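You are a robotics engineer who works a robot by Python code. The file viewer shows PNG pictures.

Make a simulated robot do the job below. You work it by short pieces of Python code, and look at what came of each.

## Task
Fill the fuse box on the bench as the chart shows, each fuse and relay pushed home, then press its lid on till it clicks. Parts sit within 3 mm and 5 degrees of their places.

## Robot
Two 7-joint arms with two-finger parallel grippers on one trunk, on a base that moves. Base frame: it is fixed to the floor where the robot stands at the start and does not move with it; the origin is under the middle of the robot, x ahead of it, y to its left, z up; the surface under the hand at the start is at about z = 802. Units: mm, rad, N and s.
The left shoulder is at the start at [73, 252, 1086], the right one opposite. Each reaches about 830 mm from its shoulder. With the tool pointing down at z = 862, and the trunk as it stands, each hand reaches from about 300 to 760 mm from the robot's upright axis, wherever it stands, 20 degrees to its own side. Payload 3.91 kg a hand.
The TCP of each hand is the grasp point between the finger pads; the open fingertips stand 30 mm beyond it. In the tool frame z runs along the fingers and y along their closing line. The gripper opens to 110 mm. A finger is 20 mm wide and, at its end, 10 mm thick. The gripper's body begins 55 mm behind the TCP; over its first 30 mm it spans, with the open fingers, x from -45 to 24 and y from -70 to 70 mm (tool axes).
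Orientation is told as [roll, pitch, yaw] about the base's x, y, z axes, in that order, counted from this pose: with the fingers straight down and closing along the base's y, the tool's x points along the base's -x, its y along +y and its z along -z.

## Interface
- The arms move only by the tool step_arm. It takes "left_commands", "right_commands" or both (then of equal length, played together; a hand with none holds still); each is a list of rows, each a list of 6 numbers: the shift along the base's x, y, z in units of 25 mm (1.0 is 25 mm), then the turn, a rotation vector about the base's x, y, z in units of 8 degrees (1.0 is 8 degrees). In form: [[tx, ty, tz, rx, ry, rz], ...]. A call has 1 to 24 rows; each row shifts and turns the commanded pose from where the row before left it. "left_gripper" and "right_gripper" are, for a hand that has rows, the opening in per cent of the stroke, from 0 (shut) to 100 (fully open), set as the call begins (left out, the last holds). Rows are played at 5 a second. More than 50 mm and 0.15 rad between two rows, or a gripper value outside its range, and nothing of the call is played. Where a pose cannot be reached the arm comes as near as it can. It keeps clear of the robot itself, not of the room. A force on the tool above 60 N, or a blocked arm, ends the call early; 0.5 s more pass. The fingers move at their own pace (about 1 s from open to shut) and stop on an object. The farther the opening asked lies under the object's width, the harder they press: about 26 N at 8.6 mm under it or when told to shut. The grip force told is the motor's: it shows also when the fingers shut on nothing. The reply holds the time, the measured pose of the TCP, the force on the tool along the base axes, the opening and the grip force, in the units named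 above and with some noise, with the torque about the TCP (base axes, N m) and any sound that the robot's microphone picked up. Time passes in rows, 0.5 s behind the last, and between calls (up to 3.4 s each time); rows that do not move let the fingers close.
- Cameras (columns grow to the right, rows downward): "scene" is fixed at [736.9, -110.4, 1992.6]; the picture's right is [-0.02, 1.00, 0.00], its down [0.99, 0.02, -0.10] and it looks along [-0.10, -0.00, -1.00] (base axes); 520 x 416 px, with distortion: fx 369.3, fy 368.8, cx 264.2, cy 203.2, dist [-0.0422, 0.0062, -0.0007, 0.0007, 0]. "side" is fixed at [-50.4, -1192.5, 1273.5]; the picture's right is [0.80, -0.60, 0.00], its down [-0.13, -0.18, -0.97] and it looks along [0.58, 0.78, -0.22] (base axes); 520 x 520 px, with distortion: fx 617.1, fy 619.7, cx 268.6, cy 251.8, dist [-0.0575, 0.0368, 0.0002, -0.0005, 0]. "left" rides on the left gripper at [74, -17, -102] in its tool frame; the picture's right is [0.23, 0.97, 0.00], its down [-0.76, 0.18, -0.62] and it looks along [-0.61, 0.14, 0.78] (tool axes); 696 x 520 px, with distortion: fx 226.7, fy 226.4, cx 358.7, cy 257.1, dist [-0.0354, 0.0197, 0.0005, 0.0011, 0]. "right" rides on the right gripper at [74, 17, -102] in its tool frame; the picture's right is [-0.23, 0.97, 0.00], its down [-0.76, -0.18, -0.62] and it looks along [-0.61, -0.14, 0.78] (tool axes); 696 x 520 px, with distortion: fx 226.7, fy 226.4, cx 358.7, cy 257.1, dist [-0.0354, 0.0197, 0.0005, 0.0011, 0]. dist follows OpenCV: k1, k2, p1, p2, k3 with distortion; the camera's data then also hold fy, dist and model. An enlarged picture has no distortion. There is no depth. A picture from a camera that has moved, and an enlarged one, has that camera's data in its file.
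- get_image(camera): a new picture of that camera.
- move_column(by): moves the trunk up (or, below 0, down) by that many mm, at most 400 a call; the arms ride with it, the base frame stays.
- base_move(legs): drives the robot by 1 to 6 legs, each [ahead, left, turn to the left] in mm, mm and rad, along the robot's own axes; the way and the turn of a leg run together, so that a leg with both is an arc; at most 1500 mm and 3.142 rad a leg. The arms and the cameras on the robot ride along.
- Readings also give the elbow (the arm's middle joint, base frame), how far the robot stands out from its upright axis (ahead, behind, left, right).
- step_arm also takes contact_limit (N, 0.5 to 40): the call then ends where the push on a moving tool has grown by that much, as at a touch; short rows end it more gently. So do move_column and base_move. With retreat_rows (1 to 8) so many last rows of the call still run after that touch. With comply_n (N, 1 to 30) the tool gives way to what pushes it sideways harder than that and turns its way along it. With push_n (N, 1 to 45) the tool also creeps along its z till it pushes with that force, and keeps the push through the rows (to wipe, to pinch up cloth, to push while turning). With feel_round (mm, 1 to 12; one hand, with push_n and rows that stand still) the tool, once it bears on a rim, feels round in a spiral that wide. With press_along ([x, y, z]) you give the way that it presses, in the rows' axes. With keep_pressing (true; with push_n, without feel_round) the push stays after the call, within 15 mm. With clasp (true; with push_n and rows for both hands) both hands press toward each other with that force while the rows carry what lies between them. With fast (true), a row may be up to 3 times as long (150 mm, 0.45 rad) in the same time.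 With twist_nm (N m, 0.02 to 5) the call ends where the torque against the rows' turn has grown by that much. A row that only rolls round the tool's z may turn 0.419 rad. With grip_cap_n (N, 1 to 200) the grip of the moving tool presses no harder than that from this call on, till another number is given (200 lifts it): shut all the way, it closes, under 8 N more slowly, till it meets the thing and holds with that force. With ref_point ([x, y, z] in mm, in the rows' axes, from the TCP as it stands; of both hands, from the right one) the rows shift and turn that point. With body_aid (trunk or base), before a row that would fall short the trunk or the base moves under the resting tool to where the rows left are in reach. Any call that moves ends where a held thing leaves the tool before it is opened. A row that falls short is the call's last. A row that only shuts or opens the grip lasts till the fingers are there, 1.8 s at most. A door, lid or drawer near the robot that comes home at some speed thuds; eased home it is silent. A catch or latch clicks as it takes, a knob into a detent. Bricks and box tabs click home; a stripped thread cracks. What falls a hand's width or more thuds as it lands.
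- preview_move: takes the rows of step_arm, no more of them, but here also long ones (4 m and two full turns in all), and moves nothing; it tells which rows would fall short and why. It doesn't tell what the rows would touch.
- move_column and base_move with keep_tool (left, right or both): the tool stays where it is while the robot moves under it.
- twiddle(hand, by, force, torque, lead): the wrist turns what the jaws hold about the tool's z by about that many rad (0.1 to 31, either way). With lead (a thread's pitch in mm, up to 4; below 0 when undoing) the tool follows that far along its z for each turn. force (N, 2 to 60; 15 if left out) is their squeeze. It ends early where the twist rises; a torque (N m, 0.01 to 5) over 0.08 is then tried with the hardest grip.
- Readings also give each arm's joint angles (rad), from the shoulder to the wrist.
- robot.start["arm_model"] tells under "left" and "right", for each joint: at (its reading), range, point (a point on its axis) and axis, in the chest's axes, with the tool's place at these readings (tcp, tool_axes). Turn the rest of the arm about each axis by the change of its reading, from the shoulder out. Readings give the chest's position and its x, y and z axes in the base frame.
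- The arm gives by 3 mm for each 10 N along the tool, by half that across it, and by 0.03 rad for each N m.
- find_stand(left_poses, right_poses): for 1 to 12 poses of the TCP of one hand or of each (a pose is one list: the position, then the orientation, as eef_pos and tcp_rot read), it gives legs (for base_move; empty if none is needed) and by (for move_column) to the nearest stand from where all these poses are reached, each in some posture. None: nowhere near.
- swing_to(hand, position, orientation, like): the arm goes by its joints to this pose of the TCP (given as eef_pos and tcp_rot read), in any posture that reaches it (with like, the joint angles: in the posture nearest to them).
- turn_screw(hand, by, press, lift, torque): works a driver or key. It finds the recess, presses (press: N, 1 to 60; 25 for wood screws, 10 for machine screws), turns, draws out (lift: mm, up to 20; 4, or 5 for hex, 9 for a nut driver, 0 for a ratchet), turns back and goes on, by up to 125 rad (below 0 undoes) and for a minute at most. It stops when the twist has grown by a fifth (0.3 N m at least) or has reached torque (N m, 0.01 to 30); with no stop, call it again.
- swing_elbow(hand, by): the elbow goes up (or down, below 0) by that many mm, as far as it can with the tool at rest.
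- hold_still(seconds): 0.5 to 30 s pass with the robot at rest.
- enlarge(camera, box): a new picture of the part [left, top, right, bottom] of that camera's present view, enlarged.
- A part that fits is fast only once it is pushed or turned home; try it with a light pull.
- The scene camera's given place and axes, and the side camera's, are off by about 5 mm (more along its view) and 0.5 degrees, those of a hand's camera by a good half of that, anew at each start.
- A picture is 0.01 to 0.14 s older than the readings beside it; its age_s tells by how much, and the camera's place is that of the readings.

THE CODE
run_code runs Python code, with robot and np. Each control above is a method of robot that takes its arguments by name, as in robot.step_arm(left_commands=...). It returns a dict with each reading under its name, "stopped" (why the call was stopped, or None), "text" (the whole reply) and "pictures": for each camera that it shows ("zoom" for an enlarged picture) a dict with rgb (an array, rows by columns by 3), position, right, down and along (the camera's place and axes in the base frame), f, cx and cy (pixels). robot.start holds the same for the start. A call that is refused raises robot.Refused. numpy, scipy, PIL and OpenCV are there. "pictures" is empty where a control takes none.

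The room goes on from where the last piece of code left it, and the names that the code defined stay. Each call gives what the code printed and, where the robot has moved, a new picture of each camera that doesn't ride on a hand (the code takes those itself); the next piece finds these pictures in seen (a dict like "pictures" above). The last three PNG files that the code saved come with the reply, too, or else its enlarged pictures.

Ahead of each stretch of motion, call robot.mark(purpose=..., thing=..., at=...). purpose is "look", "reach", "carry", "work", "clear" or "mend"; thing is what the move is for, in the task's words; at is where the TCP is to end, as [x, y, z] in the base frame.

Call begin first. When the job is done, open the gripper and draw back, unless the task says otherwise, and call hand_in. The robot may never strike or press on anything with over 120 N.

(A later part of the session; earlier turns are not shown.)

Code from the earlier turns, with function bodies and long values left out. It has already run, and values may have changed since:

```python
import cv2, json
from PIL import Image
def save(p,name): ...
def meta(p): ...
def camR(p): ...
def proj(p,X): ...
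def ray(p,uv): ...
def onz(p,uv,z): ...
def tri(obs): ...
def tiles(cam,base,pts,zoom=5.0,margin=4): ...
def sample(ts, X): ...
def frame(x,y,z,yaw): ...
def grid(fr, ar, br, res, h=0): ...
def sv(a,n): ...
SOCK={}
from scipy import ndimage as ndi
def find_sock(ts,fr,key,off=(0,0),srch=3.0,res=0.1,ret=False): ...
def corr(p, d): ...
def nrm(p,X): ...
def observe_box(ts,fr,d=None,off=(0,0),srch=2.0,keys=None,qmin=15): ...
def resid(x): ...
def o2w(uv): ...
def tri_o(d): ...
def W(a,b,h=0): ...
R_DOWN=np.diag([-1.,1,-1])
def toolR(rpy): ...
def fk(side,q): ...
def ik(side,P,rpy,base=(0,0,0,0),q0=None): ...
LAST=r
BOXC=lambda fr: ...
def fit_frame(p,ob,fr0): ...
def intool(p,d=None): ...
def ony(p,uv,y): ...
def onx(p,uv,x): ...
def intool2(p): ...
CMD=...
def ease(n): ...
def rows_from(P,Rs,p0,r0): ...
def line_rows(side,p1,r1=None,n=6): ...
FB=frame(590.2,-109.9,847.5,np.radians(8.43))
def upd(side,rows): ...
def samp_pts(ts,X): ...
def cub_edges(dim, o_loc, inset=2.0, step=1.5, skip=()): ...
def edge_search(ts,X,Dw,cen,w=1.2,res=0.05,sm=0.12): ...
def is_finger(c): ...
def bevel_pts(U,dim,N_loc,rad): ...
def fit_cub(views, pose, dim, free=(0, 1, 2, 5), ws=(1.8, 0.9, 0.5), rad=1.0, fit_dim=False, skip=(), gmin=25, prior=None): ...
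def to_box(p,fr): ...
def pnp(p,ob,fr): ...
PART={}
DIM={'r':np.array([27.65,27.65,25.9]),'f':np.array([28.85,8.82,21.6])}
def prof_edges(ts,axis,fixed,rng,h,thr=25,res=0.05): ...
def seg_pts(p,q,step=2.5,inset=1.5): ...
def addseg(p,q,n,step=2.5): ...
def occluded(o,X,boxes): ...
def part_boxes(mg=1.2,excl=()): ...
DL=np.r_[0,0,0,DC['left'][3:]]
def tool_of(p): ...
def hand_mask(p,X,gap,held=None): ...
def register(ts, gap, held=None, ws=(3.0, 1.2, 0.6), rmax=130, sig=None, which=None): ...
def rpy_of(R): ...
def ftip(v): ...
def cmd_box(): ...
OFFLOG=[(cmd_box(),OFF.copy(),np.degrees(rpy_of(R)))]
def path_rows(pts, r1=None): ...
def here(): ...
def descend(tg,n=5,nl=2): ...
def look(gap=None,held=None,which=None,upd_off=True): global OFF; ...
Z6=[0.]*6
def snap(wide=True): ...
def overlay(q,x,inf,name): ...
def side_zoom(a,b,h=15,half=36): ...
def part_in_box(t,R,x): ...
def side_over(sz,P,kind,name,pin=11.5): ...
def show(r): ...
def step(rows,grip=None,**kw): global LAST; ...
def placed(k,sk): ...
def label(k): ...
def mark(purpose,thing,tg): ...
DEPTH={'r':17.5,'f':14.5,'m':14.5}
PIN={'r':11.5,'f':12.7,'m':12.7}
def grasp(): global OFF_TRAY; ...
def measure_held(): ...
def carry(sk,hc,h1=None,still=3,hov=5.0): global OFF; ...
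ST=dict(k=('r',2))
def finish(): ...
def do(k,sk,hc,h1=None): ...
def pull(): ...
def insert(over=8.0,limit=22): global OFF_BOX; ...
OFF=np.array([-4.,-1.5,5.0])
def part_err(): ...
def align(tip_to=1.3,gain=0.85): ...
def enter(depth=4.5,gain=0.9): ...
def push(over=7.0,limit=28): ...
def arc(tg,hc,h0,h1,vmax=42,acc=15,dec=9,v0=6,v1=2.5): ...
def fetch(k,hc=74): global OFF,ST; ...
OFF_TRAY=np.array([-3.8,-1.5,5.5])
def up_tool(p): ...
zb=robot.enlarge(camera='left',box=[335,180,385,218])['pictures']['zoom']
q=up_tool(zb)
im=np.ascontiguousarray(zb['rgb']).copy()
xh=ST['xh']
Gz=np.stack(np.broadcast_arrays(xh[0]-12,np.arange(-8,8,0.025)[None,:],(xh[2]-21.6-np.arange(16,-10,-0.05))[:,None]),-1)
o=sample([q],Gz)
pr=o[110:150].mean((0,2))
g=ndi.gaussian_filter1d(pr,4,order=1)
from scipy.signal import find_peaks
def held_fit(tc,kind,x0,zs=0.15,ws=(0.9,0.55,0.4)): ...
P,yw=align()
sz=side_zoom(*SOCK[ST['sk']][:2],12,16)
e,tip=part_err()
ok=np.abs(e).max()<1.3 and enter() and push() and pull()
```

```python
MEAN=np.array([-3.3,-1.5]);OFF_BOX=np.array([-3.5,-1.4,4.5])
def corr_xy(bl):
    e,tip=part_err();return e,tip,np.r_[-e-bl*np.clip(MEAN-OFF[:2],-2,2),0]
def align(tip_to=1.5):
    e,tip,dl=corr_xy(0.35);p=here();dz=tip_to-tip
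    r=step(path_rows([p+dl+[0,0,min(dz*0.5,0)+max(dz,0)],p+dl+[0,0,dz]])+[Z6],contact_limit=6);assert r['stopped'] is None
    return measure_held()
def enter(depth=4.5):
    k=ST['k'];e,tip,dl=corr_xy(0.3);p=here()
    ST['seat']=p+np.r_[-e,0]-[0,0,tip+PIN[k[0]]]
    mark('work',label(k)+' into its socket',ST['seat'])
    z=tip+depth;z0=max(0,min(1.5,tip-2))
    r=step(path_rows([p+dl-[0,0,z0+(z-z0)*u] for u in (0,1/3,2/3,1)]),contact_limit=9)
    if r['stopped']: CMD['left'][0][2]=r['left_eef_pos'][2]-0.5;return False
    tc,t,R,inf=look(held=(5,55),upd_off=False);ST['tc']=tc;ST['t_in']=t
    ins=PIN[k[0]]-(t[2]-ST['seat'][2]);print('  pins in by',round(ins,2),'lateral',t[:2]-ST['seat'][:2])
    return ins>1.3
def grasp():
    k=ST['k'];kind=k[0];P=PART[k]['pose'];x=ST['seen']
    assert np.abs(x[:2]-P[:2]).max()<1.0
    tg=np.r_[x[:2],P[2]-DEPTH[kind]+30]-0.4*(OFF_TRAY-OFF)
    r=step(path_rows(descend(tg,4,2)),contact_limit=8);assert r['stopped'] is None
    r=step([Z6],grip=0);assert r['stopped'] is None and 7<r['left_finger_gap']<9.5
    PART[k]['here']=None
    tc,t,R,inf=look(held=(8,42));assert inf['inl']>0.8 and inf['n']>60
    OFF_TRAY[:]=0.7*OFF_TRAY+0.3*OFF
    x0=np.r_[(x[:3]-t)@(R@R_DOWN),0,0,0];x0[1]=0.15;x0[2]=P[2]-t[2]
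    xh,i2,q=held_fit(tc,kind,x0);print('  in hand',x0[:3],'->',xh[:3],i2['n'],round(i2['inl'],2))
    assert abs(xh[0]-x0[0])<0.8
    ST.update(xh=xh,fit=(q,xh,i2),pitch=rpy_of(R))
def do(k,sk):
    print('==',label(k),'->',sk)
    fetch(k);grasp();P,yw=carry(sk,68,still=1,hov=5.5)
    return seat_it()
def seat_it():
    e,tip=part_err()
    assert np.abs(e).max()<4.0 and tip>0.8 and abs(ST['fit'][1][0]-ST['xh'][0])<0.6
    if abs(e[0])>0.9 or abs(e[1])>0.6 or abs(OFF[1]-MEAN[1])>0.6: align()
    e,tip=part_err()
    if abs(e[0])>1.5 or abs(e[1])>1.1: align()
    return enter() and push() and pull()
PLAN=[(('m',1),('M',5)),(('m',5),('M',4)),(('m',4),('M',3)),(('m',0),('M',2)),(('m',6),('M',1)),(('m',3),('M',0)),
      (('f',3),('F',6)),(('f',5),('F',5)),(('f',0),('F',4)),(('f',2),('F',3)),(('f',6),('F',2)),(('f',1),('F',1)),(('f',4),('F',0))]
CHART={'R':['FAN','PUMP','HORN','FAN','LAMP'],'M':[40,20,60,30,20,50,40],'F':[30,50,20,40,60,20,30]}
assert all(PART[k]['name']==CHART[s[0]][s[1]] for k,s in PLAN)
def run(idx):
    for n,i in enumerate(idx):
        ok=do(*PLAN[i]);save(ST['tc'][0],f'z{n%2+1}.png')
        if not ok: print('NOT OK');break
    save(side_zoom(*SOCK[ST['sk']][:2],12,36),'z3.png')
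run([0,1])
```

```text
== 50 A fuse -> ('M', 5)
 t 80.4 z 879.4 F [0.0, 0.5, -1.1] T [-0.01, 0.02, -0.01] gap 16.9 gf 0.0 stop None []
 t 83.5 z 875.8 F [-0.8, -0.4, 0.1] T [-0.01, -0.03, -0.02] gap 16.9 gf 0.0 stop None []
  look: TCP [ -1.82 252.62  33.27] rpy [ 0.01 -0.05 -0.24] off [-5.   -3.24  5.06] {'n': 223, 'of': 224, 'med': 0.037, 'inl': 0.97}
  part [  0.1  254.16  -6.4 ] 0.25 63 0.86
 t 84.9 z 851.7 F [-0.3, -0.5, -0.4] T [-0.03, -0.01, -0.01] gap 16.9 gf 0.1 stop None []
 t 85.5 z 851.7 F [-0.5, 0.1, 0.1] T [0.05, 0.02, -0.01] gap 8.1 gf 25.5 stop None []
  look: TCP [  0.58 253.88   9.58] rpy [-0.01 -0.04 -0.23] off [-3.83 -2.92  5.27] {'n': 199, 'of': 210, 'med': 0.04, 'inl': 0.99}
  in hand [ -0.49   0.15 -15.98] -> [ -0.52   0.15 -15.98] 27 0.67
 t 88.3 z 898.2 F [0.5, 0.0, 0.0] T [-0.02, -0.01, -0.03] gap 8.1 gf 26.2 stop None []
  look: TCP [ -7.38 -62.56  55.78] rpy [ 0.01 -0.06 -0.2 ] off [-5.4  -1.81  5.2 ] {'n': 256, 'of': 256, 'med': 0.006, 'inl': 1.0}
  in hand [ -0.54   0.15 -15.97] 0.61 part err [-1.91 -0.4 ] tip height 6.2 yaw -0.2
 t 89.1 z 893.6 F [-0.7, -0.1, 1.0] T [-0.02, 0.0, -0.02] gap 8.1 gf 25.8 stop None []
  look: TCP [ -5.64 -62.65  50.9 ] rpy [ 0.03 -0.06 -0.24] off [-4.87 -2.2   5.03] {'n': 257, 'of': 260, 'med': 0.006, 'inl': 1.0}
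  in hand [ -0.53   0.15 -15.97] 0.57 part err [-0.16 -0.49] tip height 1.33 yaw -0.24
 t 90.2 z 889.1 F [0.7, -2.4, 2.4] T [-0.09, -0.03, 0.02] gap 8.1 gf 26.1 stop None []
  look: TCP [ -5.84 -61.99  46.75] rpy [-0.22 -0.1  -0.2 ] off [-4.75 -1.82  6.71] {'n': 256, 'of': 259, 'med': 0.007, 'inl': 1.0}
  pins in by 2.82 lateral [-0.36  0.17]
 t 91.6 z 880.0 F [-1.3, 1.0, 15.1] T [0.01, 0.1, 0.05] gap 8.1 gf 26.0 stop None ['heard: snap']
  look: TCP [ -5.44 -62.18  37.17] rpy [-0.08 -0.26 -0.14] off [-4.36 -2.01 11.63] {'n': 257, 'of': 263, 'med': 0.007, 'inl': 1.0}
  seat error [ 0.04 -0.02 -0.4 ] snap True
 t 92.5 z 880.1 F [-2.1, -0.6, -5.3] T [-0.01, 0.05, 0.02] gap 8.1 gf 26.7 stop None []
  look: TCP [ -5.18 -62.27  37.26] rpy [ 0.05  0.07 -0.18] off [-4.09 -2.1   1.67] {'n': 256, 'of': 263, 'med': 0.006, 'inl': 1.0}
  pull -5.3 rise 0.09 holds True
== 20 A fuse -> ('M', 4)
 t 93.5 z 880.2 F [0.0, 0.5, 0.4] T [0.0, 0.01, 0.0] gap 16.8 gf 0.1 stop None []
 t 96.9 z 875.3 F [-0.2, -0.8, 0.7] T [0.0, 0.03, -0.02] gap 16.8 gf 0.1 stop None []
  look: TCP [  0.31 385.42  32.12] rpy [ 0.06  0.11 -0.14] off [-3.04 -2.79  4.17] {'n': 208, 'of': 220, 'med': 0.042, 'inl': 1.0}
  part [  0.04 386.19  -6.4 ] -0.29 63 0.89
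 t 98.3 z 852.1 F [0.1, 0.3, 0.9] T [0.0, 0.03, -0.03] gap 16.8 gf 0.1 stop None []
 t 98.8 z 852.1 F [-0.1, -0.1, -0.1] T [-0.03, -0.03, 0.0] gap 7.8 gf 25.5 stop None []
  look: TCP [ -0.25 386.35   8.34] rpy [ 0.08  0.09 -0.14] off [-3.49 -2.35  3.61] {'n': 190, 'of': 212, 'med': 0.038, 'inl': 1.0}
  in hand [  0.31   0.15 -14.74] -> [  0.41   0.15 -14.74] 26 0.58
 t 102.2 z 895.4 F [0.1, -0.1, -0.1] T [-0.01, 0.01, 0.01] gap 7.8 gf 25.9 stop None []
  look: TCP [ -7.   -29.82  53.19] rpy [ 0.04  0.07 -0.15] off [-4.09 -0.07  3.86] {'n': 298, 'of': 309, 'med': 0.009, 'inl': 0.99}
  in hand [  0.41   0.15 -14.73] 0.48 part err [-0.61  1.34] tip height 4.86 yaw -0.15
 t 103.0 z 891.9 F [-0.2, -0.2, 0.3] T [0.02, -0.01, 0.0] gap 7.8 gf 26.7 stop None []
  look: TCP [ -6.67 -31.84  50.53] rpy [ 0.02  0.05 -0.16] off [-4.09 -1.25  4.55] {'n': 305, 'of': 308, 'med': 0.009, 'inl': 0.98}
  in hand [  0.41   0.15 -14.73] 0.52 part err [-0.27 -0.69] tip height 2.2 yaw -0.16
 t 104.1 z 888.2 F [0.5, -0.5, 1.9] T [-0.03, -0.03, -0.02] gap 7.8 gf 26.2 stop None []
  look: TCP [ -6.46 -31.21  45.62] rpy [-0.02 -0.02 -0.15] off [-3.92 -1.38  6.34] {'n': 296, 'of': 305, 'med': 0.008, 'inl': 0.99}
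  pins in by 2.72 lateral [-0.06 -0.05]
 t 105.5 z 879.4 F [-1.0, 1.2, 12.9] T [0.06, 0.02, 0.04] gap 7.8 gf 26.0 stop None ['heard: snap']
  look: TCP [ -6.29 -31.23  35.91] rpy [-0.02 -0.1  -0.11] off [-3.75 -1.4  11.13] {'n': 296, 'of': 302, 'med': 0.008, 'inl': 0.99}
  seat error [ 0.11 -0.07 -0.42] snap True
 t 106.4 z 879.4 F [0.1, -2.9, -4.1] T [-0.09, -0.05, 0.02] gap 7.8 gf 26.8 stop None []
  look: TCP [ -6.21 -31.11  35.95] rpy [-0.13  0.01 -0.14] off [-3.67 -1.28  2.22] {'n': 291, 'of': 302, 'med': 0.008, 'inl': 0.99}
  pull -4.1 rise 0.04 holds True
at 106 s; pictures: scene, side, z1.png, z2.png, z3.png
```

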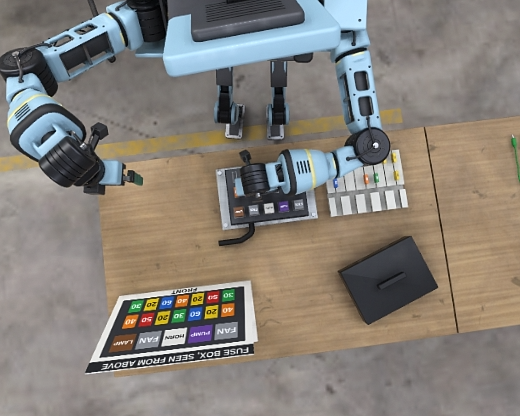

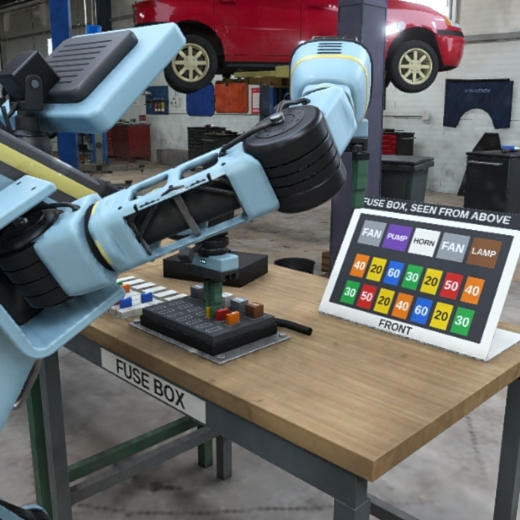

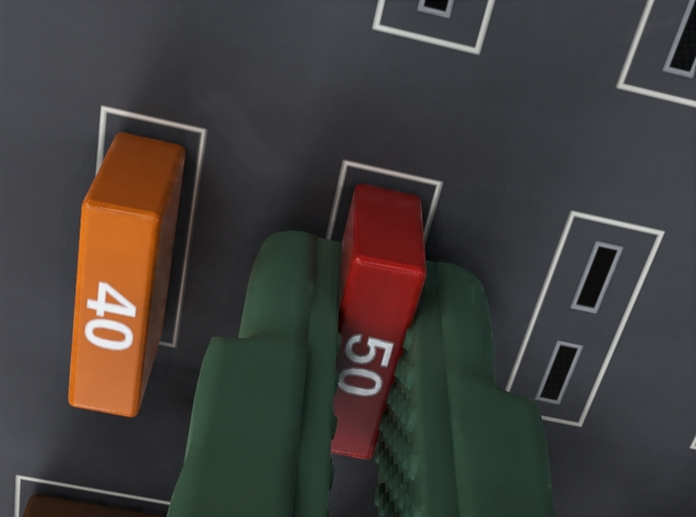

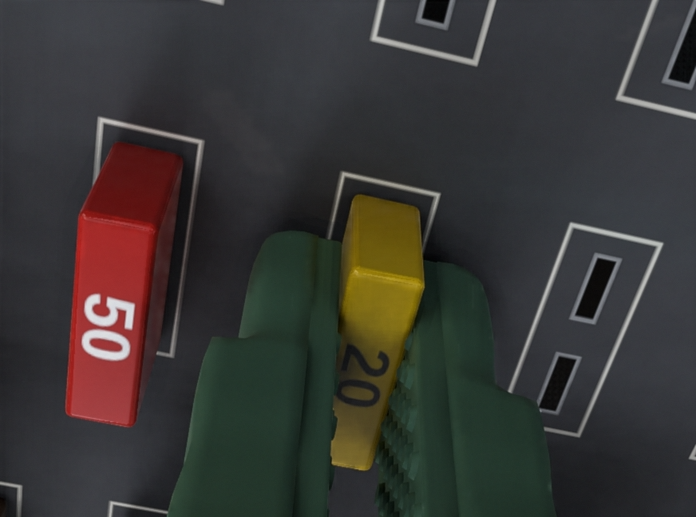

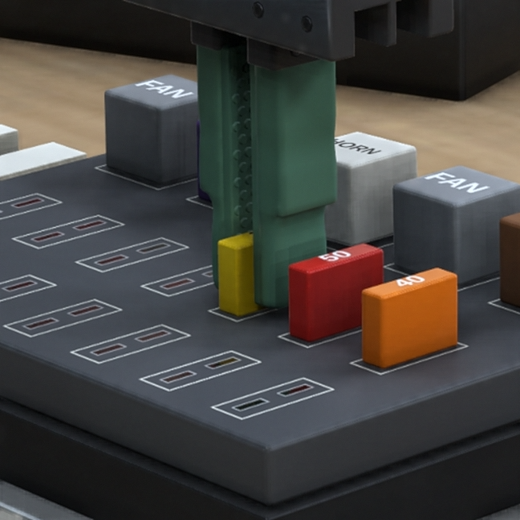

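```python
MEAN=np.array([-3.8,-1.5]);OFF_BOX=np.array([-4.3,-1.3,4.4])
run([2,3])
```

```text
== 30 A fuse -> ('M', 3)
 t 107.4 z 879.4 F [-0.2, 0.7, 0.4] T [0.0, 0.01, 0.0] gap 17.0 gf 0.2 stop None []
 t 110.8 z 875.7 F [0.4, 0.3, 0.1] T [0.01, -0.01, 0.02] gap 17.0 gf 0.1 stop None []
  look: TCP [  1.71 352.81  32.52] rpy [ 0.04  0.03 -0.11] off [-1.65 -2.47  4.26] {'n': 289, 'of': 304, 'med': 0.043, 'inl': 1.0}
  part [  0.15 353.15  -6.4 ] 0.21 54 0.91
 t 112.1 z 851.1 F [0.0, 0.4, 0.0] T [0.01, 0.01, 0.02] gap 17.0 gf 0.1 stop None []
 t 112.7 z 851.3 F [0.7, -0.1, -0.2] T [0.0, 0.02, -0.02] gap 7.7 gf 26.1 stop None []
  look: TCP [ -1.19 353.38   8.97] rpy [ 0.05  0.05 -0.08] off [-3.7  -2.12  4.16] {'n': 259, 'of': 279, 'med': 0.041, 'inl': 1.0}
  in hand [  1.34   0.15 -15.37] -> [  0.69   0.15 -15.37] 17 0.88
 t 115.7 z 895.4 F [0.6, -0.6, -0.8] T [0.02, -0.01, -0.02] gap 7.6 gf 26.1 stop None []
  look: TCP [-5.35  1.76 52.83] rpy [ 0.05  0.07 -0.07] off [-2.96  0.61  2.76] {'n': 338, 'of': 338, 'med': 0.01, 'inl': 0.99}
  in hand [  1.37   0.15 -15.36] 0.8 part err [2.01 1.92] tip height 3.86 yaw -0.07
Traceback (most recent call last):
  File "code43", line 3, in <module>
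    run([2,3])
    ~~~^^^^^^^
  File "code42", line 49, in run
    ok=do(*PLAN[i]);save(ST['tc'][0],f'z{n%2+1}.png')
  File "code42", line 35, in do
    return seat_it()
  File "code42", line 38, in seat_it
    assert np.abs(e).max()<4.0 and tip>0.8 and abs(ST['fit'][1][0]-ST['xh'][0])<0.6
           ^^^^^^^^^^^^^^^^^^^^^^^^^^^^^^^^^^^^^^^^^^^^^^^^^^^^^^^^^^^^^^^^^^^^^^^^
AssertionError
at 116 s; pictures: scene, side, 538_zoom.png, 539_zoom.png, 540_zoom.png
```

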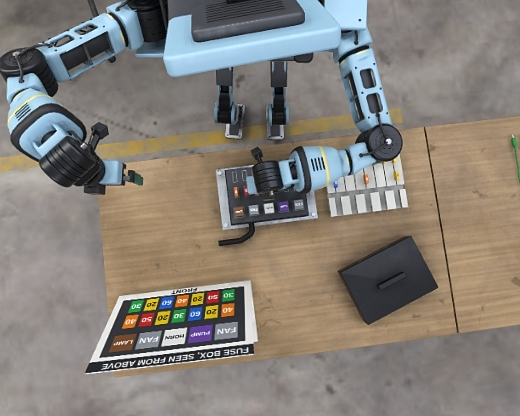

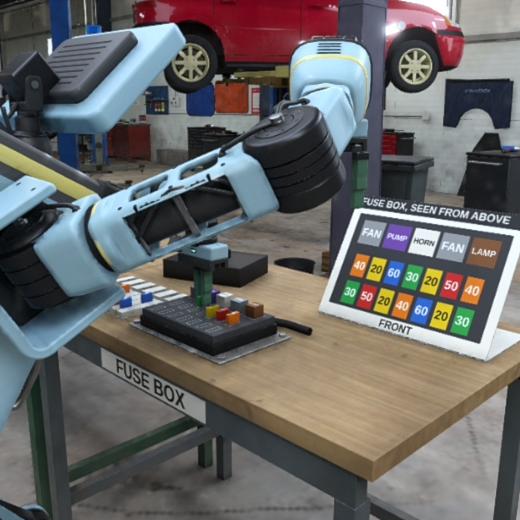

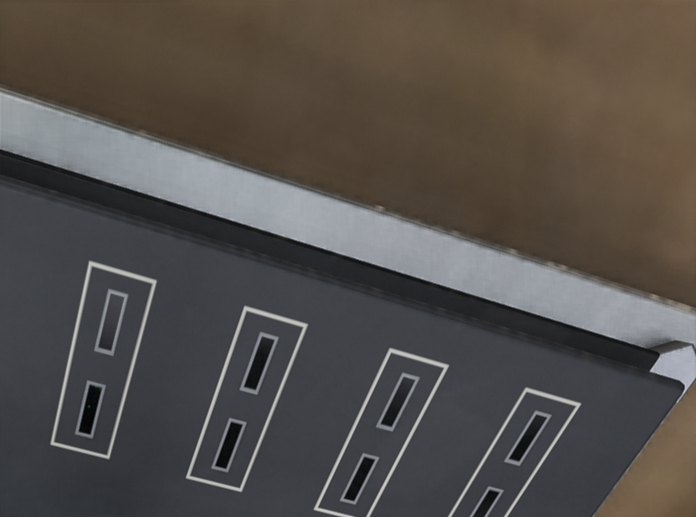

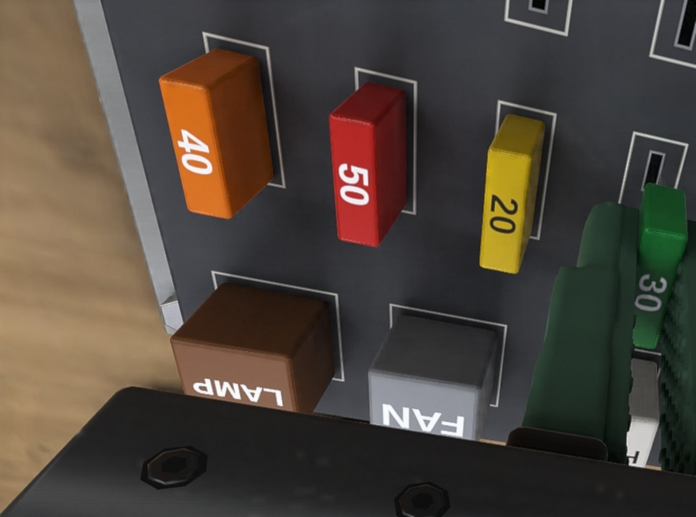

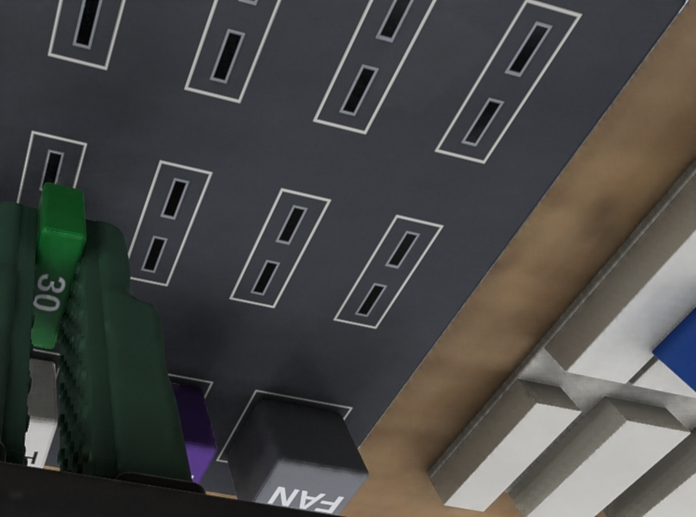

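```python
def is_finger(c): return (c[:,1]>c[:,0]*1.12)&(c[:,1]<c[:,0]*2.6)&(c.max(1)<70)&(c[:,1]>=c[:,2])
ST['xh'][0]=1.35
measure_held();overlay(*ST['fit'],'z2.png')
ok=seat_it();print(ok)
if ok: run([3])
```

```text
look: TCP [-5.35  1.76 52.83] rpy [ 0.05  0.07 -0.07] off [-2.96  0.61  2.76] {'n': 338, 'of': 338, 'med': 0.01, 'inl': 0.99}
  in hand [  1.39   0.15 -15.36] 0.8 part err [2.02 1.92] tip height 3.86 yaw -0.07
 t 116.5 z 894.1 F [-0.2, -0.2, 0.4] T [0.01, 0.0, 0.0] gap 7.6 gf 25.4 stop None []
  look: TCP [-7.1  -0.47 50.91] rpy [ 0.02  0.07 -0.07] off [-2.99 -0.4   3.2 ] {'n': 333, 'of': 333, 'med': 0.01, 'inl': 1.0}
  in hand [  1.44   0.15 -15.36] 0.59 part err [ 0.32 -0.32] tip height 1.94 yaw -0.07
 t 117.8 z 890.8 F [-0.2, 2.6, 2.9] T [0.07, 0.02, -0.03] gap 7.6 gf 25.8 stop None []
  look: TCP [-7.92 -0.44 46.6 ] rpy [ 0.19  0.03 -0.05] off [-3.74 -1.01  5.34] {'n': 329, 'of': 329, 'med': 0.009, 'inl': 1.0}
  pins in by 2.36 lateral [-0.51 -0.28]
 t 119.2 z 880.0 F [1.7, 3.7, 10.8] T [0.12, 0.02, -0.01] gap 7.6 gf 25.9 stop None ['heard: snap']
  look: TCP [-7.67 -0.4  36.6 ] rpy [ 0.14 -0.26 -0.03] off [-3.49 -0.98  9.84] {'n': 321, 'of': 321, 'med': 0.008, 'inl': 0.99}
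  seat error [-0.26 -0.24 -0.36] snap True
 t 120.1 z 880.0 F [2.3, 2.8, -3.6] T [0.08, -0.11, 0.03] gap 7.6 gf 25.9 stop None []
  look: TCP [-7.58 -0.41 36.61] rpy [ 0.18 -0.13 -0.03] off [-3.39 -0.99  1.94] {'n': 321, 'of': 321, 'med': 0.008, 'inl': 0.99}
  pull -3.6 rise 0.01 holds True
True
== 60 A fuse -> ('M', 2)
 t 121.1 z 880.0 F [-0.2, -0.4, 0.2] T [-0.01, 0.01, 0.03] gap 16.9 gf 0.0 stop None []
 t 123.8 z 875.0 F [0.1, 0.1, -0.5] T [0.02, 0.0, 0.05] gap 16.9 gf 0.1 stop None []
  look: TCP [ -0.96 222.07  33.09] rpy [ 0.21 -0.14 -0.06] off [-4.39 -1.19  4.78] {'n': 200, 'of': 212, 'med': 0.046, 'inl': 0.99}
  part [  0.07 221.12  -6.4 ] 0.07 63 0.87
 t 125.1 z 850.1 F [0.2, 0.6, 0.0] T [-0.01, 0.0, 0.02] gap 16.9 gf 0.1 stop None []
 t 125.7 z 850.3 F [-0.1, -0.1, 0.5] T [-0.02, 0.01, 0.02] gap 8.2 gf 25.8 stop None []
  look: TCP [ -0.56 221.54   7.64] rpy [-0.14 -0.08 -0.37] off [-4.68 -1.16  3.12] {'n': 179, 'of': 210, 'med': 0.04, 'inl': 0.98}
  in hand [  0.62   0.15 -14.04] -> [  0.7    0.15 -14.04] 27 0.56
 t 128.1 z 894.0 F [-1.6, 0.7, -0.1] T [0.0, 0.02, 0.02] gap 8.1 gf 26.6 stop None []
  look: TCP [-5.43 29.73 51.62] rpy [-0.09 -0.07 -0.37] off [-3.03 -2.42  2.89] {'n': 298, 'of': 300, 'med': 0.009, 'inl': 1.0}
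  in hand [  0.65   0.15 -14.03] 0.58 part err [ 1.24 -1.15] tip height 3.99 yaw -0.37
 t 128.9 z 894.3 F [0.2, 0.1, 0.4] T [0.0, 0.0, -0.01] gap 8.1 gf 26.5 stop None []
  look: TCP [-6.99 31.23 49.99] rpy [-0.1  -0.05 -0.37] off [-3.62 -1.75  3.74] {'n': 289, 'of': 290, 'med': 0.008, 'inl': 1.0}
  in hand [  0.6    0.15 -14.03] 0.48 part err [-0.38  0.35] tip height 2.35 yaw -0.37
 t 130.2 z 887.9 F [0.0, -1.1, 3.2] T [-0.12, 0.02, 0.05] gap 8.1 gf 26.0 stop None []
  look: TCP [-6.93 31.07 44.47] rpy [-0.26 -0.13 -0.34] off [-3.99 -1.49  5.07] {'n': 285, 'of': 289, 'med': 0.008, 'inl': 1.0}
  pins in by 3.17 lateral [-0.32  0.19]
 t 131.5 z 878.5 F [1.0, 1.5, 12.6] T [0.03, 0.03, 0.07] gap 8.1 gf 26.5 stop None ['heard: snap']
  look: TCP [-6.54 30.9  35.19] rpy [-0.16 -0.32 -0.25] off [-3.6  -1.66 10.29] {'n': 272, 'of': 285, 'med': 0.007, 'inl': 1.0}
  seat error [ 0.07  0.02 -0.44] snap True
 t 132.4 z 878.5 F [1.7, -1.5, -4.2] T [-0.01, -0.05, 0.06] gap 8.1 gf 26.1 stop None []
  look: TCP [-6.47 30.88 35.23] rpy [-0.12 -0.22 -0.26] off [-3.54 -1.67  1.53] {'n': 273, 'of': 285, 'med': 0.008, 'inl': 1.0}
  pull -4.2 rise 0.04 holds True
at 132 s; pictures: scene, side, z2.png, z1.png, z3.png
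```

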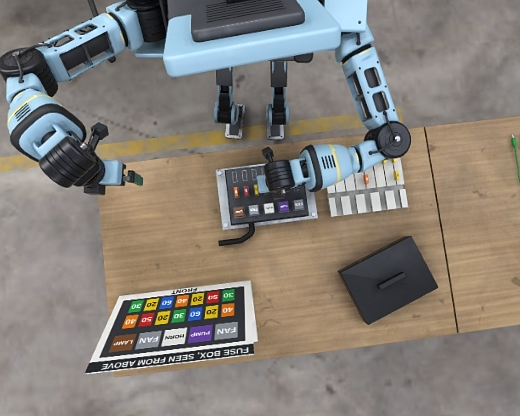

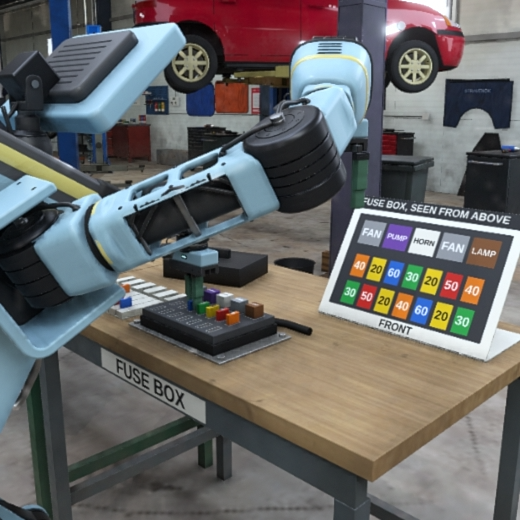

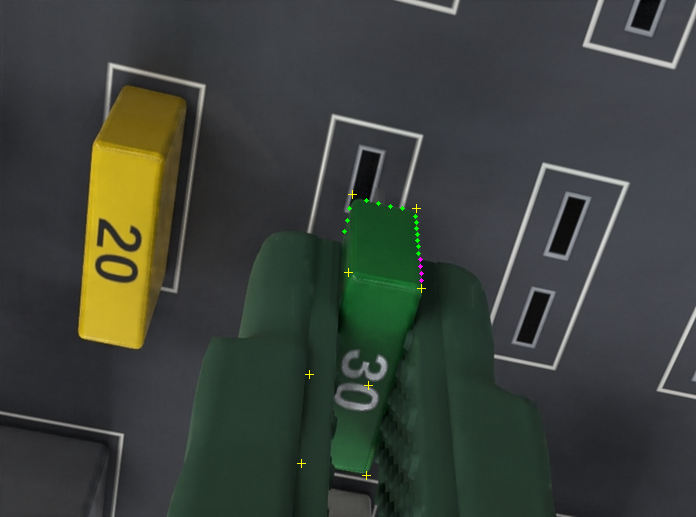

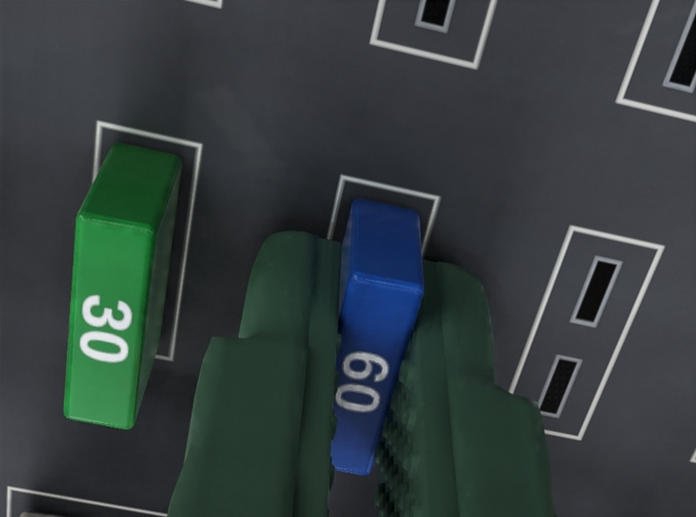

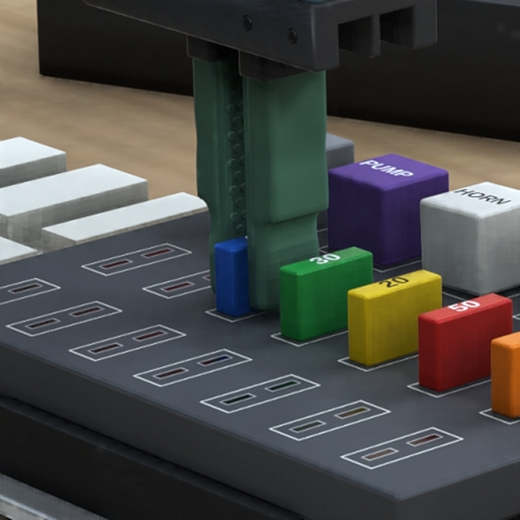

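```python
MEAN=np.array([-3.7,-1.4]);OFF_BOX=np.array([-3.8,-1.2,3.8])
run([4,5])
```

```text
== 20 A fuse -> ('M', 1)
 t 133.4 z 878.5 F [0.2, 0.0, 0.3] T [0.02, -0.01, -0.01] gap 17.3 gf 0.1 stop None []
 t 136.5 z 873.5 F [-0.6, -1.1, 0.1] T [0.01, -0.02, -0.02] gap 17.3 gf 0.1 stop None []
  look: TCP [ -1.64 422.14  31.92] rpy [-0.13 -0.11 -0.18] off [-5.41  1.18  3.26] {'n': 206, 'of': 216, 'med': 0.049, 'inl': 0.99}
  part [  0.07 419.74  -6.4 ] 2.09 59 0.51
 t 138.0 z 852.0 F [0.2, 0.8, -0.6] T [0.0, 0.03, -0.02] gap 17.3 gf 0.0 stop None []
 t 138.5 z 851.9 F [0.3, -0.7, -0.5] T [-0.02, 0.0, 0.01] gap 8.2 gf 25.9 stop None []
  look: TCP [  0.94 418.71   9.52] rpy [-0.11 -0.12 -0.19] off [-3.92 -1.07  3.95] {'n': 182, 'of': 202, 'med': 0.045, 'inl': 1.0}
  in hand [ -0.91   0.15 -15.92] -> [ -0.89   0.15 -15.92] 27 0.59
 t 141.4 z 898.0 F [0.0, -0.2, 0.1] T [0.02, -0.02, -0.03] gap 8.2 gf 26.0 stop None []
  look: TCP [-5.16 61.29 54.81] rpy [-0.12 -0.18 -0.12] off [-3.85 -1.76  3.59] {'n': 250, 'of': 250, 'med': 0.01, 'inl': 1.0}
  in hand [ -0.89   0.15 -15.91] 0.54 part err [ 0.   -0.59] tip height 5.29 yaw -0.12
 t 142.5 z 889.0 F [0.1, 0.1, 3.1] T [-0.02, 0.01, -0.02] gap 8.2 gf 25.8 stop None []
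  look: TCP [-5.14 61.92 46.2 ] rpy [-0.2  -0.2  -0.15] off [-3.78 -1.61  4.78] {'n': 240, 'of': 242, 'med': 0.009, 'inl': 1.0}
  pins in by 3.32 lateral [0.03 0.04]
 t 143.9 z 880.4 F [-0.5, 3.2, 12.9] T [0.11, 0.11, 0.05] gap 8.2 gf 26.0 stop None ['heard: snap']
  look: TCP [-4.96 61.72 37.03] rpy [ 0.01 -0.31 -0.1 ] off [-3.61 -1.81 10.11] {'n': 228, 'of': 239, 'med': 0.009, 'inl': 1.0}
  seat error [ 0.2  -0.16 -0.48] snap True
 t 144.8 z 880.5 F [0.0, -0.5, -7.0] T [-0.05, -0.08, -0.01] gap 8.2 gf 25.8 stop None []
  look: TCP [-4.87 61.89 37.09] rpy [-0.16 -0.17 -0.12] off [-3.52 -1.65  1.21] {'n': 230, 'of': 240, 'med': 0.008, 'inl': 1.0}
  pull -7.0 rise 0.05 holds True
== 40 A fuse -> ('M', 0)
 t 145.8 z 880.7 F [-0.2, -0.9, 0.2] T [-0.03, 0.01, 0.01] gap 17.0 gf 0.1 stop None []
 t 148.4 z 874.5 F [-0.1, 0.5, -0.3] T [-0.01, 0.02, -0.03] gap 17.0 gf 0.0 stop None []
  look: TCP [ -2.55 320.45  32.84] rpy [-0.18 -0.16 -0.14] off [-6.34 -1.27  4.18] {'n': 374, 'of': 384, 'med': 0.054, 'inl': 0.99}
  part [  0.13 320.15  -6.4 ] 0.2 63 0.92
 t 149.9 z 852.4 F [-0.9, 0.0, 0.5] T [-0.04, 0.02, 0.0] gap 17.0 gf 0.0 stop None []
 t 150.4 z 852.4 F [0.8, -1.1, -0.4] T [0.01, -0.01, 0.03] gap 8.0 gf 26.2 stop None []
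  look: TCP [  1.01 320.7   10.57] rpy [-0.21 -0.2  -0.13] off [-4.47 -0.87  5.55] {'n': 339, 'of': 376, 'med': 0.051, 'inl': 1.0}
  in hand [ -0.94   0.15 -16.97] -> [ -1.     0.15 -16.97] 28 0.61
 t 152.7 z 899.0 F [-0.1, 0.0, -0.1] T [0.0, 0.01, 0.0] gap 7.9 gf 26.6 stop None []
  look: TCP [-4.28 92.24 55.8 ] rpy [-0.06 -0.06 -0.13] off [-3.08 -1.81  3.53] {'n': 247, 'of': 247, 'med': 0.015, 'inl': 1.0}
  in hand [ -0.98   0.15 -16.96] 0.54 part err [ 0.76 -0.63] tip height 5.23 yaw -0.13
 t 153.5 z 893.8 F [-0.6, 0.0, 0.6] T [-0.02, -0.01, 0.02] gap 7.9 gf 25.8 stop None []
  look: TCP [-4.96 93.39 51.92] rpy [-0.1  -0.16 -0.11] off [-3.22 -1.14  3.39] {'n': 250, 'of': 251, 'med': 0.014, 'inl': 1.0}
  in hand [ -1.05   0.15 -16.96] 0.61 part err [0.04 0.52] tip height 1.35 yaw -0.11
 t 154.6 z 889.8 F [-0.9, 0.8, 2.3] T [0.04, 0.05, 0.0] gap 7.9 gf 26.2 stop None []
  look: TCP [-4.51 92.89 47.54] rpy [-0.04 -0.09 -0.14] off [-2.87 -1.21  4.86] {'n': 245, 'of': 247, 'med': 0.016, 'inl': 1.0}
  pins in by 3.03 lateral [0.49 0.01]
 t 155.9 z 881.7 F [1.3, 1.1, 14.5] T [0.03, 0.12, 0.03] gap 7.9 gf 26.1 stop None ['heard: snap']
  look: TCP [-5.32 92.95 38.36] rpy [-0.17 -0.37 -0.07] off [-3.69 -1.14 10.18] {'n': 229, 'of': 241, 'med': 0.02, 'inl': 1.0}
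  seat error [-0.33  0.08 -0.21] snap True
 t 156.8 z 881.7 F [-0.4, 2.2, -8.2] T [0.1, 0.0, 0.04] gap 7.9 gf 26.4 stop None []
  look: TCP [-5.13 92.71 38.35] rpy [ 0.1  -0.12 -0.09] off [-3.49 -1.38  0.42] {'n': 227, 'of': 238, 'med': 0.018, 'inl': 1.0}
  pull -8.2 rise -0.01 holds True
at 157 s; pictures: scene, side, z1.png, z2.png, z3.png
```

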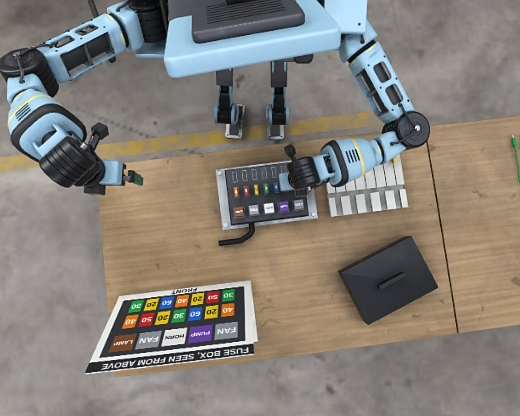

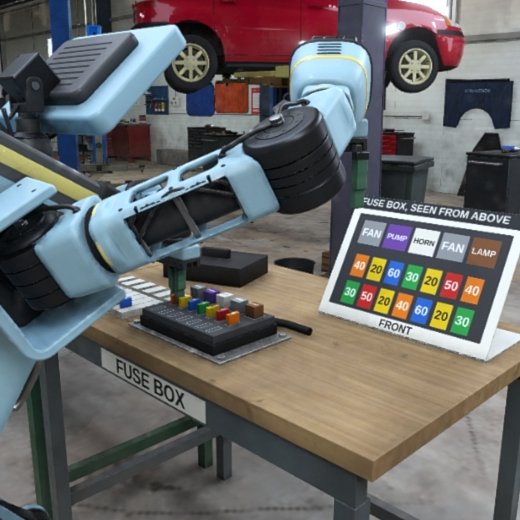

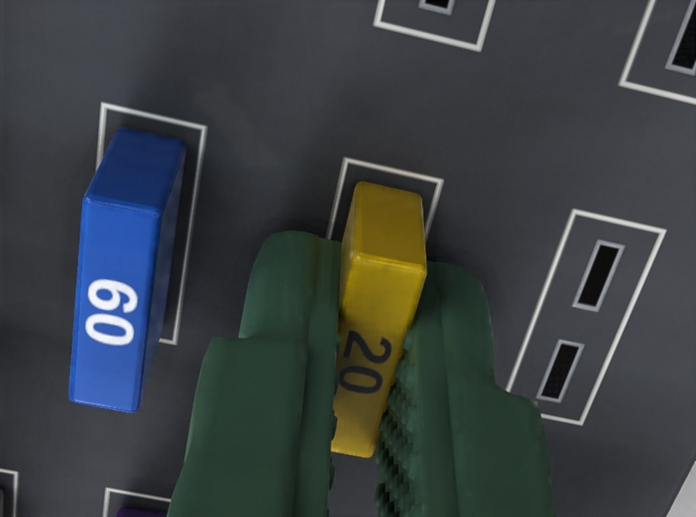

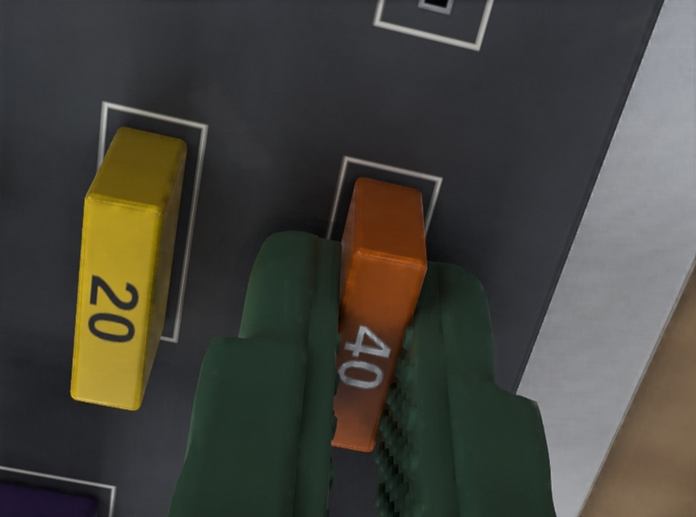

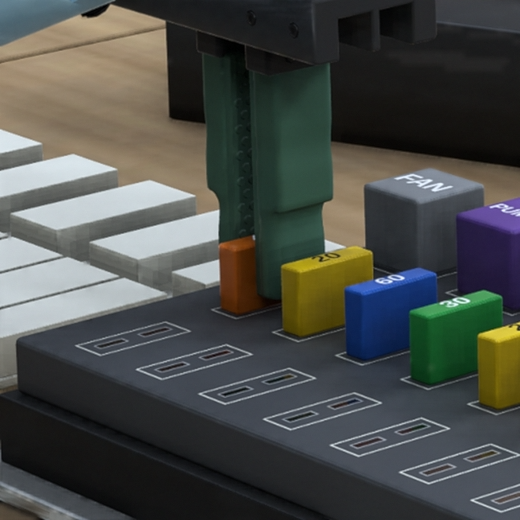

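```python
_fetch=fetch
def fetch(k,hc=74):
    x=_fetch(k,hc)
    if ST['seenfit'][2]['inl']<0.7: ST['seen']=np.r_[PART[k]['pose'],DIM[k[0]]]
    return ST['seen']
run([6,7])
```

```text
== 30 A fuse -> ('F', 6)
 t 158.2 z 881.9 F [-0.4, -0.1, -0.9] T [0.03, -0.01, 0.01] gap 17.1 gf 0.1 stop None []
 t 160.6 z 874.1 F [-0.1, 0.0, -0.3] T [-0.05, -0.01, 0.0] gap 17.1 gf 0.1 stop None []
  look: TCP [-59.31 321.97  32.43] rpy [-0.12 -0.11 -0.11] off [-5.27  0.47  4.25] {'n': 175, 'of': 175, 'med': 0.052, 'inl': 1.0}
  part [-57.81 320.14  -6.4 ] -0.05 57 0.93
 t 161.9 z 850.9 F [0.0, 0.5, -0.8] T [0.0, 0.01, 0.03] gap 17.1 gf 0.0 stop None []
 t 162.5 z 851.2 F [0.1, -0.2, -0.2] T [0.01, -0.03, 0.01] gap 7.9 gf 26.4 stop None []
  look: TCP [-56.75 319.66   8.84] rpy [-0.14 -0.12 -0.1 ] off [-3.72 -0.76  4.06] {'n': 177, 'of': 178, 'med': 0.057, 'inl': 1.0}
  in hand [ -1.1    0.15 -15.24] -> [ -1.35   0.15 -15.24] 20 0.6
 t 165.9 z 896.6 F [0.1, -0.4, -0.3] T [-0.02, 0.0, -0.02] gap 7.8 gf 26.2 stop None []
  look: TCP [-54.77 -93.62  54.2 ] rpy [-0.18 -0.24 -0.12] off [-3.92 -1.67  3.66] {'n': 113, 'of': 113, 'med': 0.009, 'inl': 1.0}
  in hand [ -1.29   0.15 -15.23] 0.59 part err [ 0.01 -0.52] tip height 5.36 yaw -0.12
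 t 167.0 z 887.3 F [-0.4, -0.7, 3.6] T [-0.02, 0.01, 0.02] gap 7.8 gf 26.1 stop None []
  look: TCP [-54.73 -93.04  45.57] rpy [-0.21 -0.25 -0.09] off [-3.8  -1.53  4.9 ] {'n': 110, 'of': 110, 'med': 0.007, 'inl': 1.0}
  pins in by 3.26 lateral [0.05 0.06]
 t 168.4 z 879.7 F [-1.0, 0.8, 14.3] T [0.01, 0.08, 0.02] gap 7.8 gf 26.1 stop None ['heard: snap']
  look: TCP [-51.97 -91.05  29.69] rpy [-0.26 -0.11 -0.05] off [-1.05  0.46  3.51] {'n': 31, 'of': 109, 'med': 0.015, 'inl': 0.77}
  seat error [ 2.81  2.05 -7.15] snap True
NOT OK
at 168 s; pictures: scene, side, z1.png, z3.png
```

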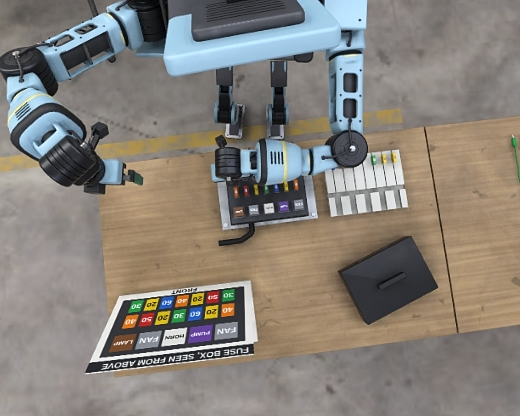

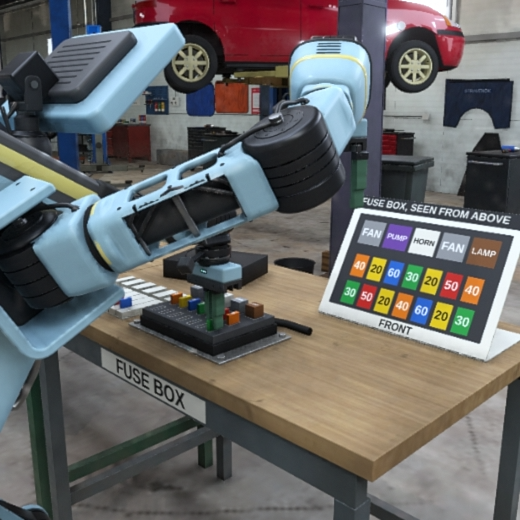

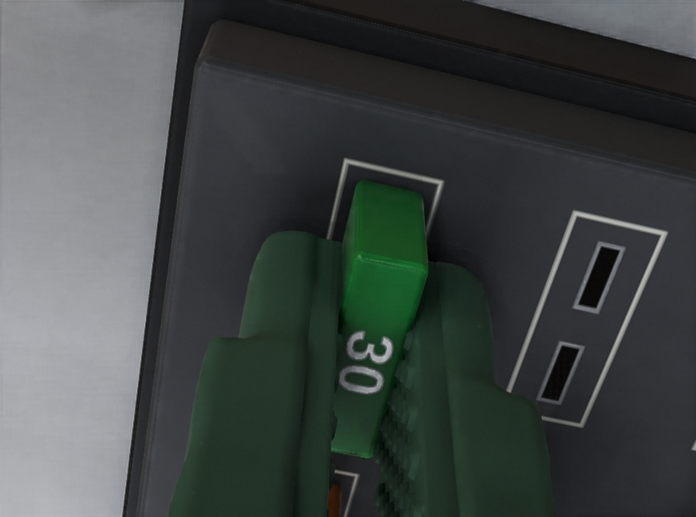

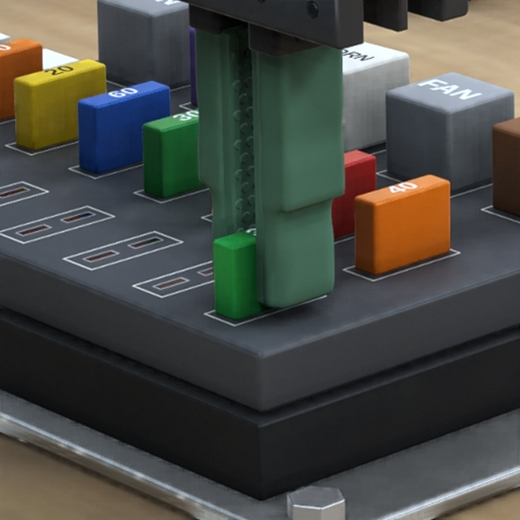

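```python
def look(gap=None,held=None,which=None,upd_off=True,guess=None):
    global OFF
    ts,b=snap();gap=LAST['left_finger_gap'] if gap is None else gap
    Rc=FB[1].T@CMD['left'][1].as_matrix()@R_DOWN
    rd=(np.array(LAST['left_eef_pos'])-FB[0])@FB[1]+[-3.3,-1.7,4.4]
    best=None
    for tg in ([guess] if guess is not None else [])+[rd,here()]:
        tb=[]
        for p in ts:
            q=intool(p,DL);q['position']=tg+Rc@q['position'];q['right'],q['down'],q['along']=camR(q)@Rc.T;tb.append(q)
        d,inf=register(tb,gap,held,which=which)
        if best is None or inf['n']*inf['inl']>best[2]['n']*best[2]['inl']: best=(tb,d,inf)
        if inf['inl']>0.9 and inf['n']>0.7*inf['of']: break
    tb,d,inf=best
    tc=[corr(p,d) for p in tb];t,R=tool_of(tc[0])
    print('  look: TCP',t,'rpy',np.degrees(rpy_of(R)),'off',t-cmd_box(),inf)
    if upd_off and inf['inl']>0.7 and inf['n']>40: OFF=t-cmd_box();OFFLOG.append((cmd_box(),OFF.copy(),np.degrees(rpy_of(R))))
    return tc,t,R,inf
tc,t,R,inf=look(held=(5,55),upd_off=False);ST['t_in']=t;print(t-ST['seat'])
ok=abs(t[2]-ST['seat'][2])<1 and pull()
if ok: run([7])
```

```text
look: TCP [-54.83 -93.02  36.51] rpy [-0.27 -0.24 -0.04] off [-3.9  -1.5  10.34] {'n': 108, 'of': 108, 'med': 0.007, 'inl': 1.0}
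[-0.05  0.09 -0.32]
 t 169.3 z 879.9 F [-1.5, -2.5, -7.7] T [-0.02, 0.05, -0.02] gap 7.8 gf 26.2 stop None []
  look: TCP [-54.59 -93.16  36.78] rpy [-0.07  0.   -0.08] off [-3.66 -1.65  0.95] {'n': 108, 'of': 108, 'med': 0.006, 'inl': 1.0}
  pull -7.7 rise 0.27 holds True
== 20 A fuse -> ('F', 5)
 t 170.3 z 881.4 F [0.3, 0.2, 0.0] T [-0.01, 0.02, -0.02] gap 17.1 gf 0.1 stop None []
 t 173.9 z 873.2 F [0.1, 0.5, -0.1] T [-0.04, 0.01, 0.01] gap 17.1 gf 0.0 stop None []
  look: TCP [-56.67 386.11  32.13] rpy [ 0.01  0.05 -0.01] off [-2.53 -1.2   3.84] {'n': 142, 'of': 143, 'med': 0.046, 'inl': 1.0}
  part [-57.95 386.18  -6.4 ] -0.24 63 0.94
 t 175.2 z 851.0 F [-0.7, 0.0, -0.2] T [0.01, 0.02, 0.02] gap 17.1 gf 0.0 stop None []
 t 175.8 z 851.1 F [0.9, -0.4, 0.4] T [-0.02, -0.02, 0.01] gap 7.9 gf 25.9 stop None []
  look: TCP [-56.37 386.31   8.77] rpy [ 0.01  0.04 -0.48] off [-1.53 -1.08  3.7 ] {'n': 141, 'of': 143, 'med': 0.044, 'inl': 1.0}
  in hand [ -1.56   0.15 -15.17] -> [ -1.49   0.15 -15.17] 27 0.56
 t 179.5 z 898.6 F [0.4, -0.3, -0.1] T [0.02, 0.02, -0.01] gap 7.9 gf 26.5 stop None []
  look: TCP [-55.01 -63.48  55.03] rpy [-0.09  0.01 -0.51] off [-4.3  -2.53  4.56] {'n': 127, 'of': 127, 'med': 0.009, 'inl': 1.0}
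  in hand [ -1.46   0.15 -15.17] 0.54 part err [-0.48 -1.35] tip height 6.26 yaw -0.51
 t 180.3 z 893.0 F [-0.2, -0.6, 0.6] T [-0.01, -0.01, -0.03] gap 7.9 gf 26.2 stop None []
  look: TCP [-54.92 -62.09  49.93] rpy [-0.02  0.01 -0.52] off [-4.47 -2.09  4.22] {'n': 129, 'of': 132, 'med': 0.01, 'inl': 1.0}
  in hand [ -1.48   0.15 -15.17] 0.5 part err [-0.4   0.07] tip height 1.17 yaw -0.52
 t 181.4 z 889.2 F [-2.2, 0.6, 5.5] T [0.0, 0.1, 0.06] gap 7.9 gf 25.7 stop None []
  look: TCP [-53.77 -62.22  45.8 ] rpy [-0.05  0.14 -0.46] off [-3.49 -1.94  5.76] {'n': 130, 'of': 130, 'med': 0.01, 'inl': 1.0}
  pins in by 2.97 lateral [ 0.75 -0.06]
 t 182.8 z 878.7 F [0.2, 1.5, 15.4] T [0.1, 0.09, 0.06] gap 7.9 gf 25.7 stop None ['heard: snap']
  look: TCP [-54.35 -62.15  36.28] rpy [-0.15 -0.19 -0.31] off [-4.07 -1.87 10.74] {'n': 126, 'of': 128, 'med': 0.009, 'inl': 1.0}
  seat error [ 0.17  0.01 -0.49] snap True
 t 183.7 z 878.7 F [-3.4, 0.1, -4.6] T [-0.01, 0.04, 0.03] gap 7.9 gf 26.1 stop None []
  look: TCP [-54.19 -62.19  36.34] rpy [-0.08  0.01 -0.26] off [-3.92 -1.91  0.6 ] {'n': 128, 'of': 128, 'med': 0.01, 'inl': 1.0}
  pull -4.6 rise 0.06 holds True
at 184 s; pictures: scene, side, z1.png, z3.png
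```

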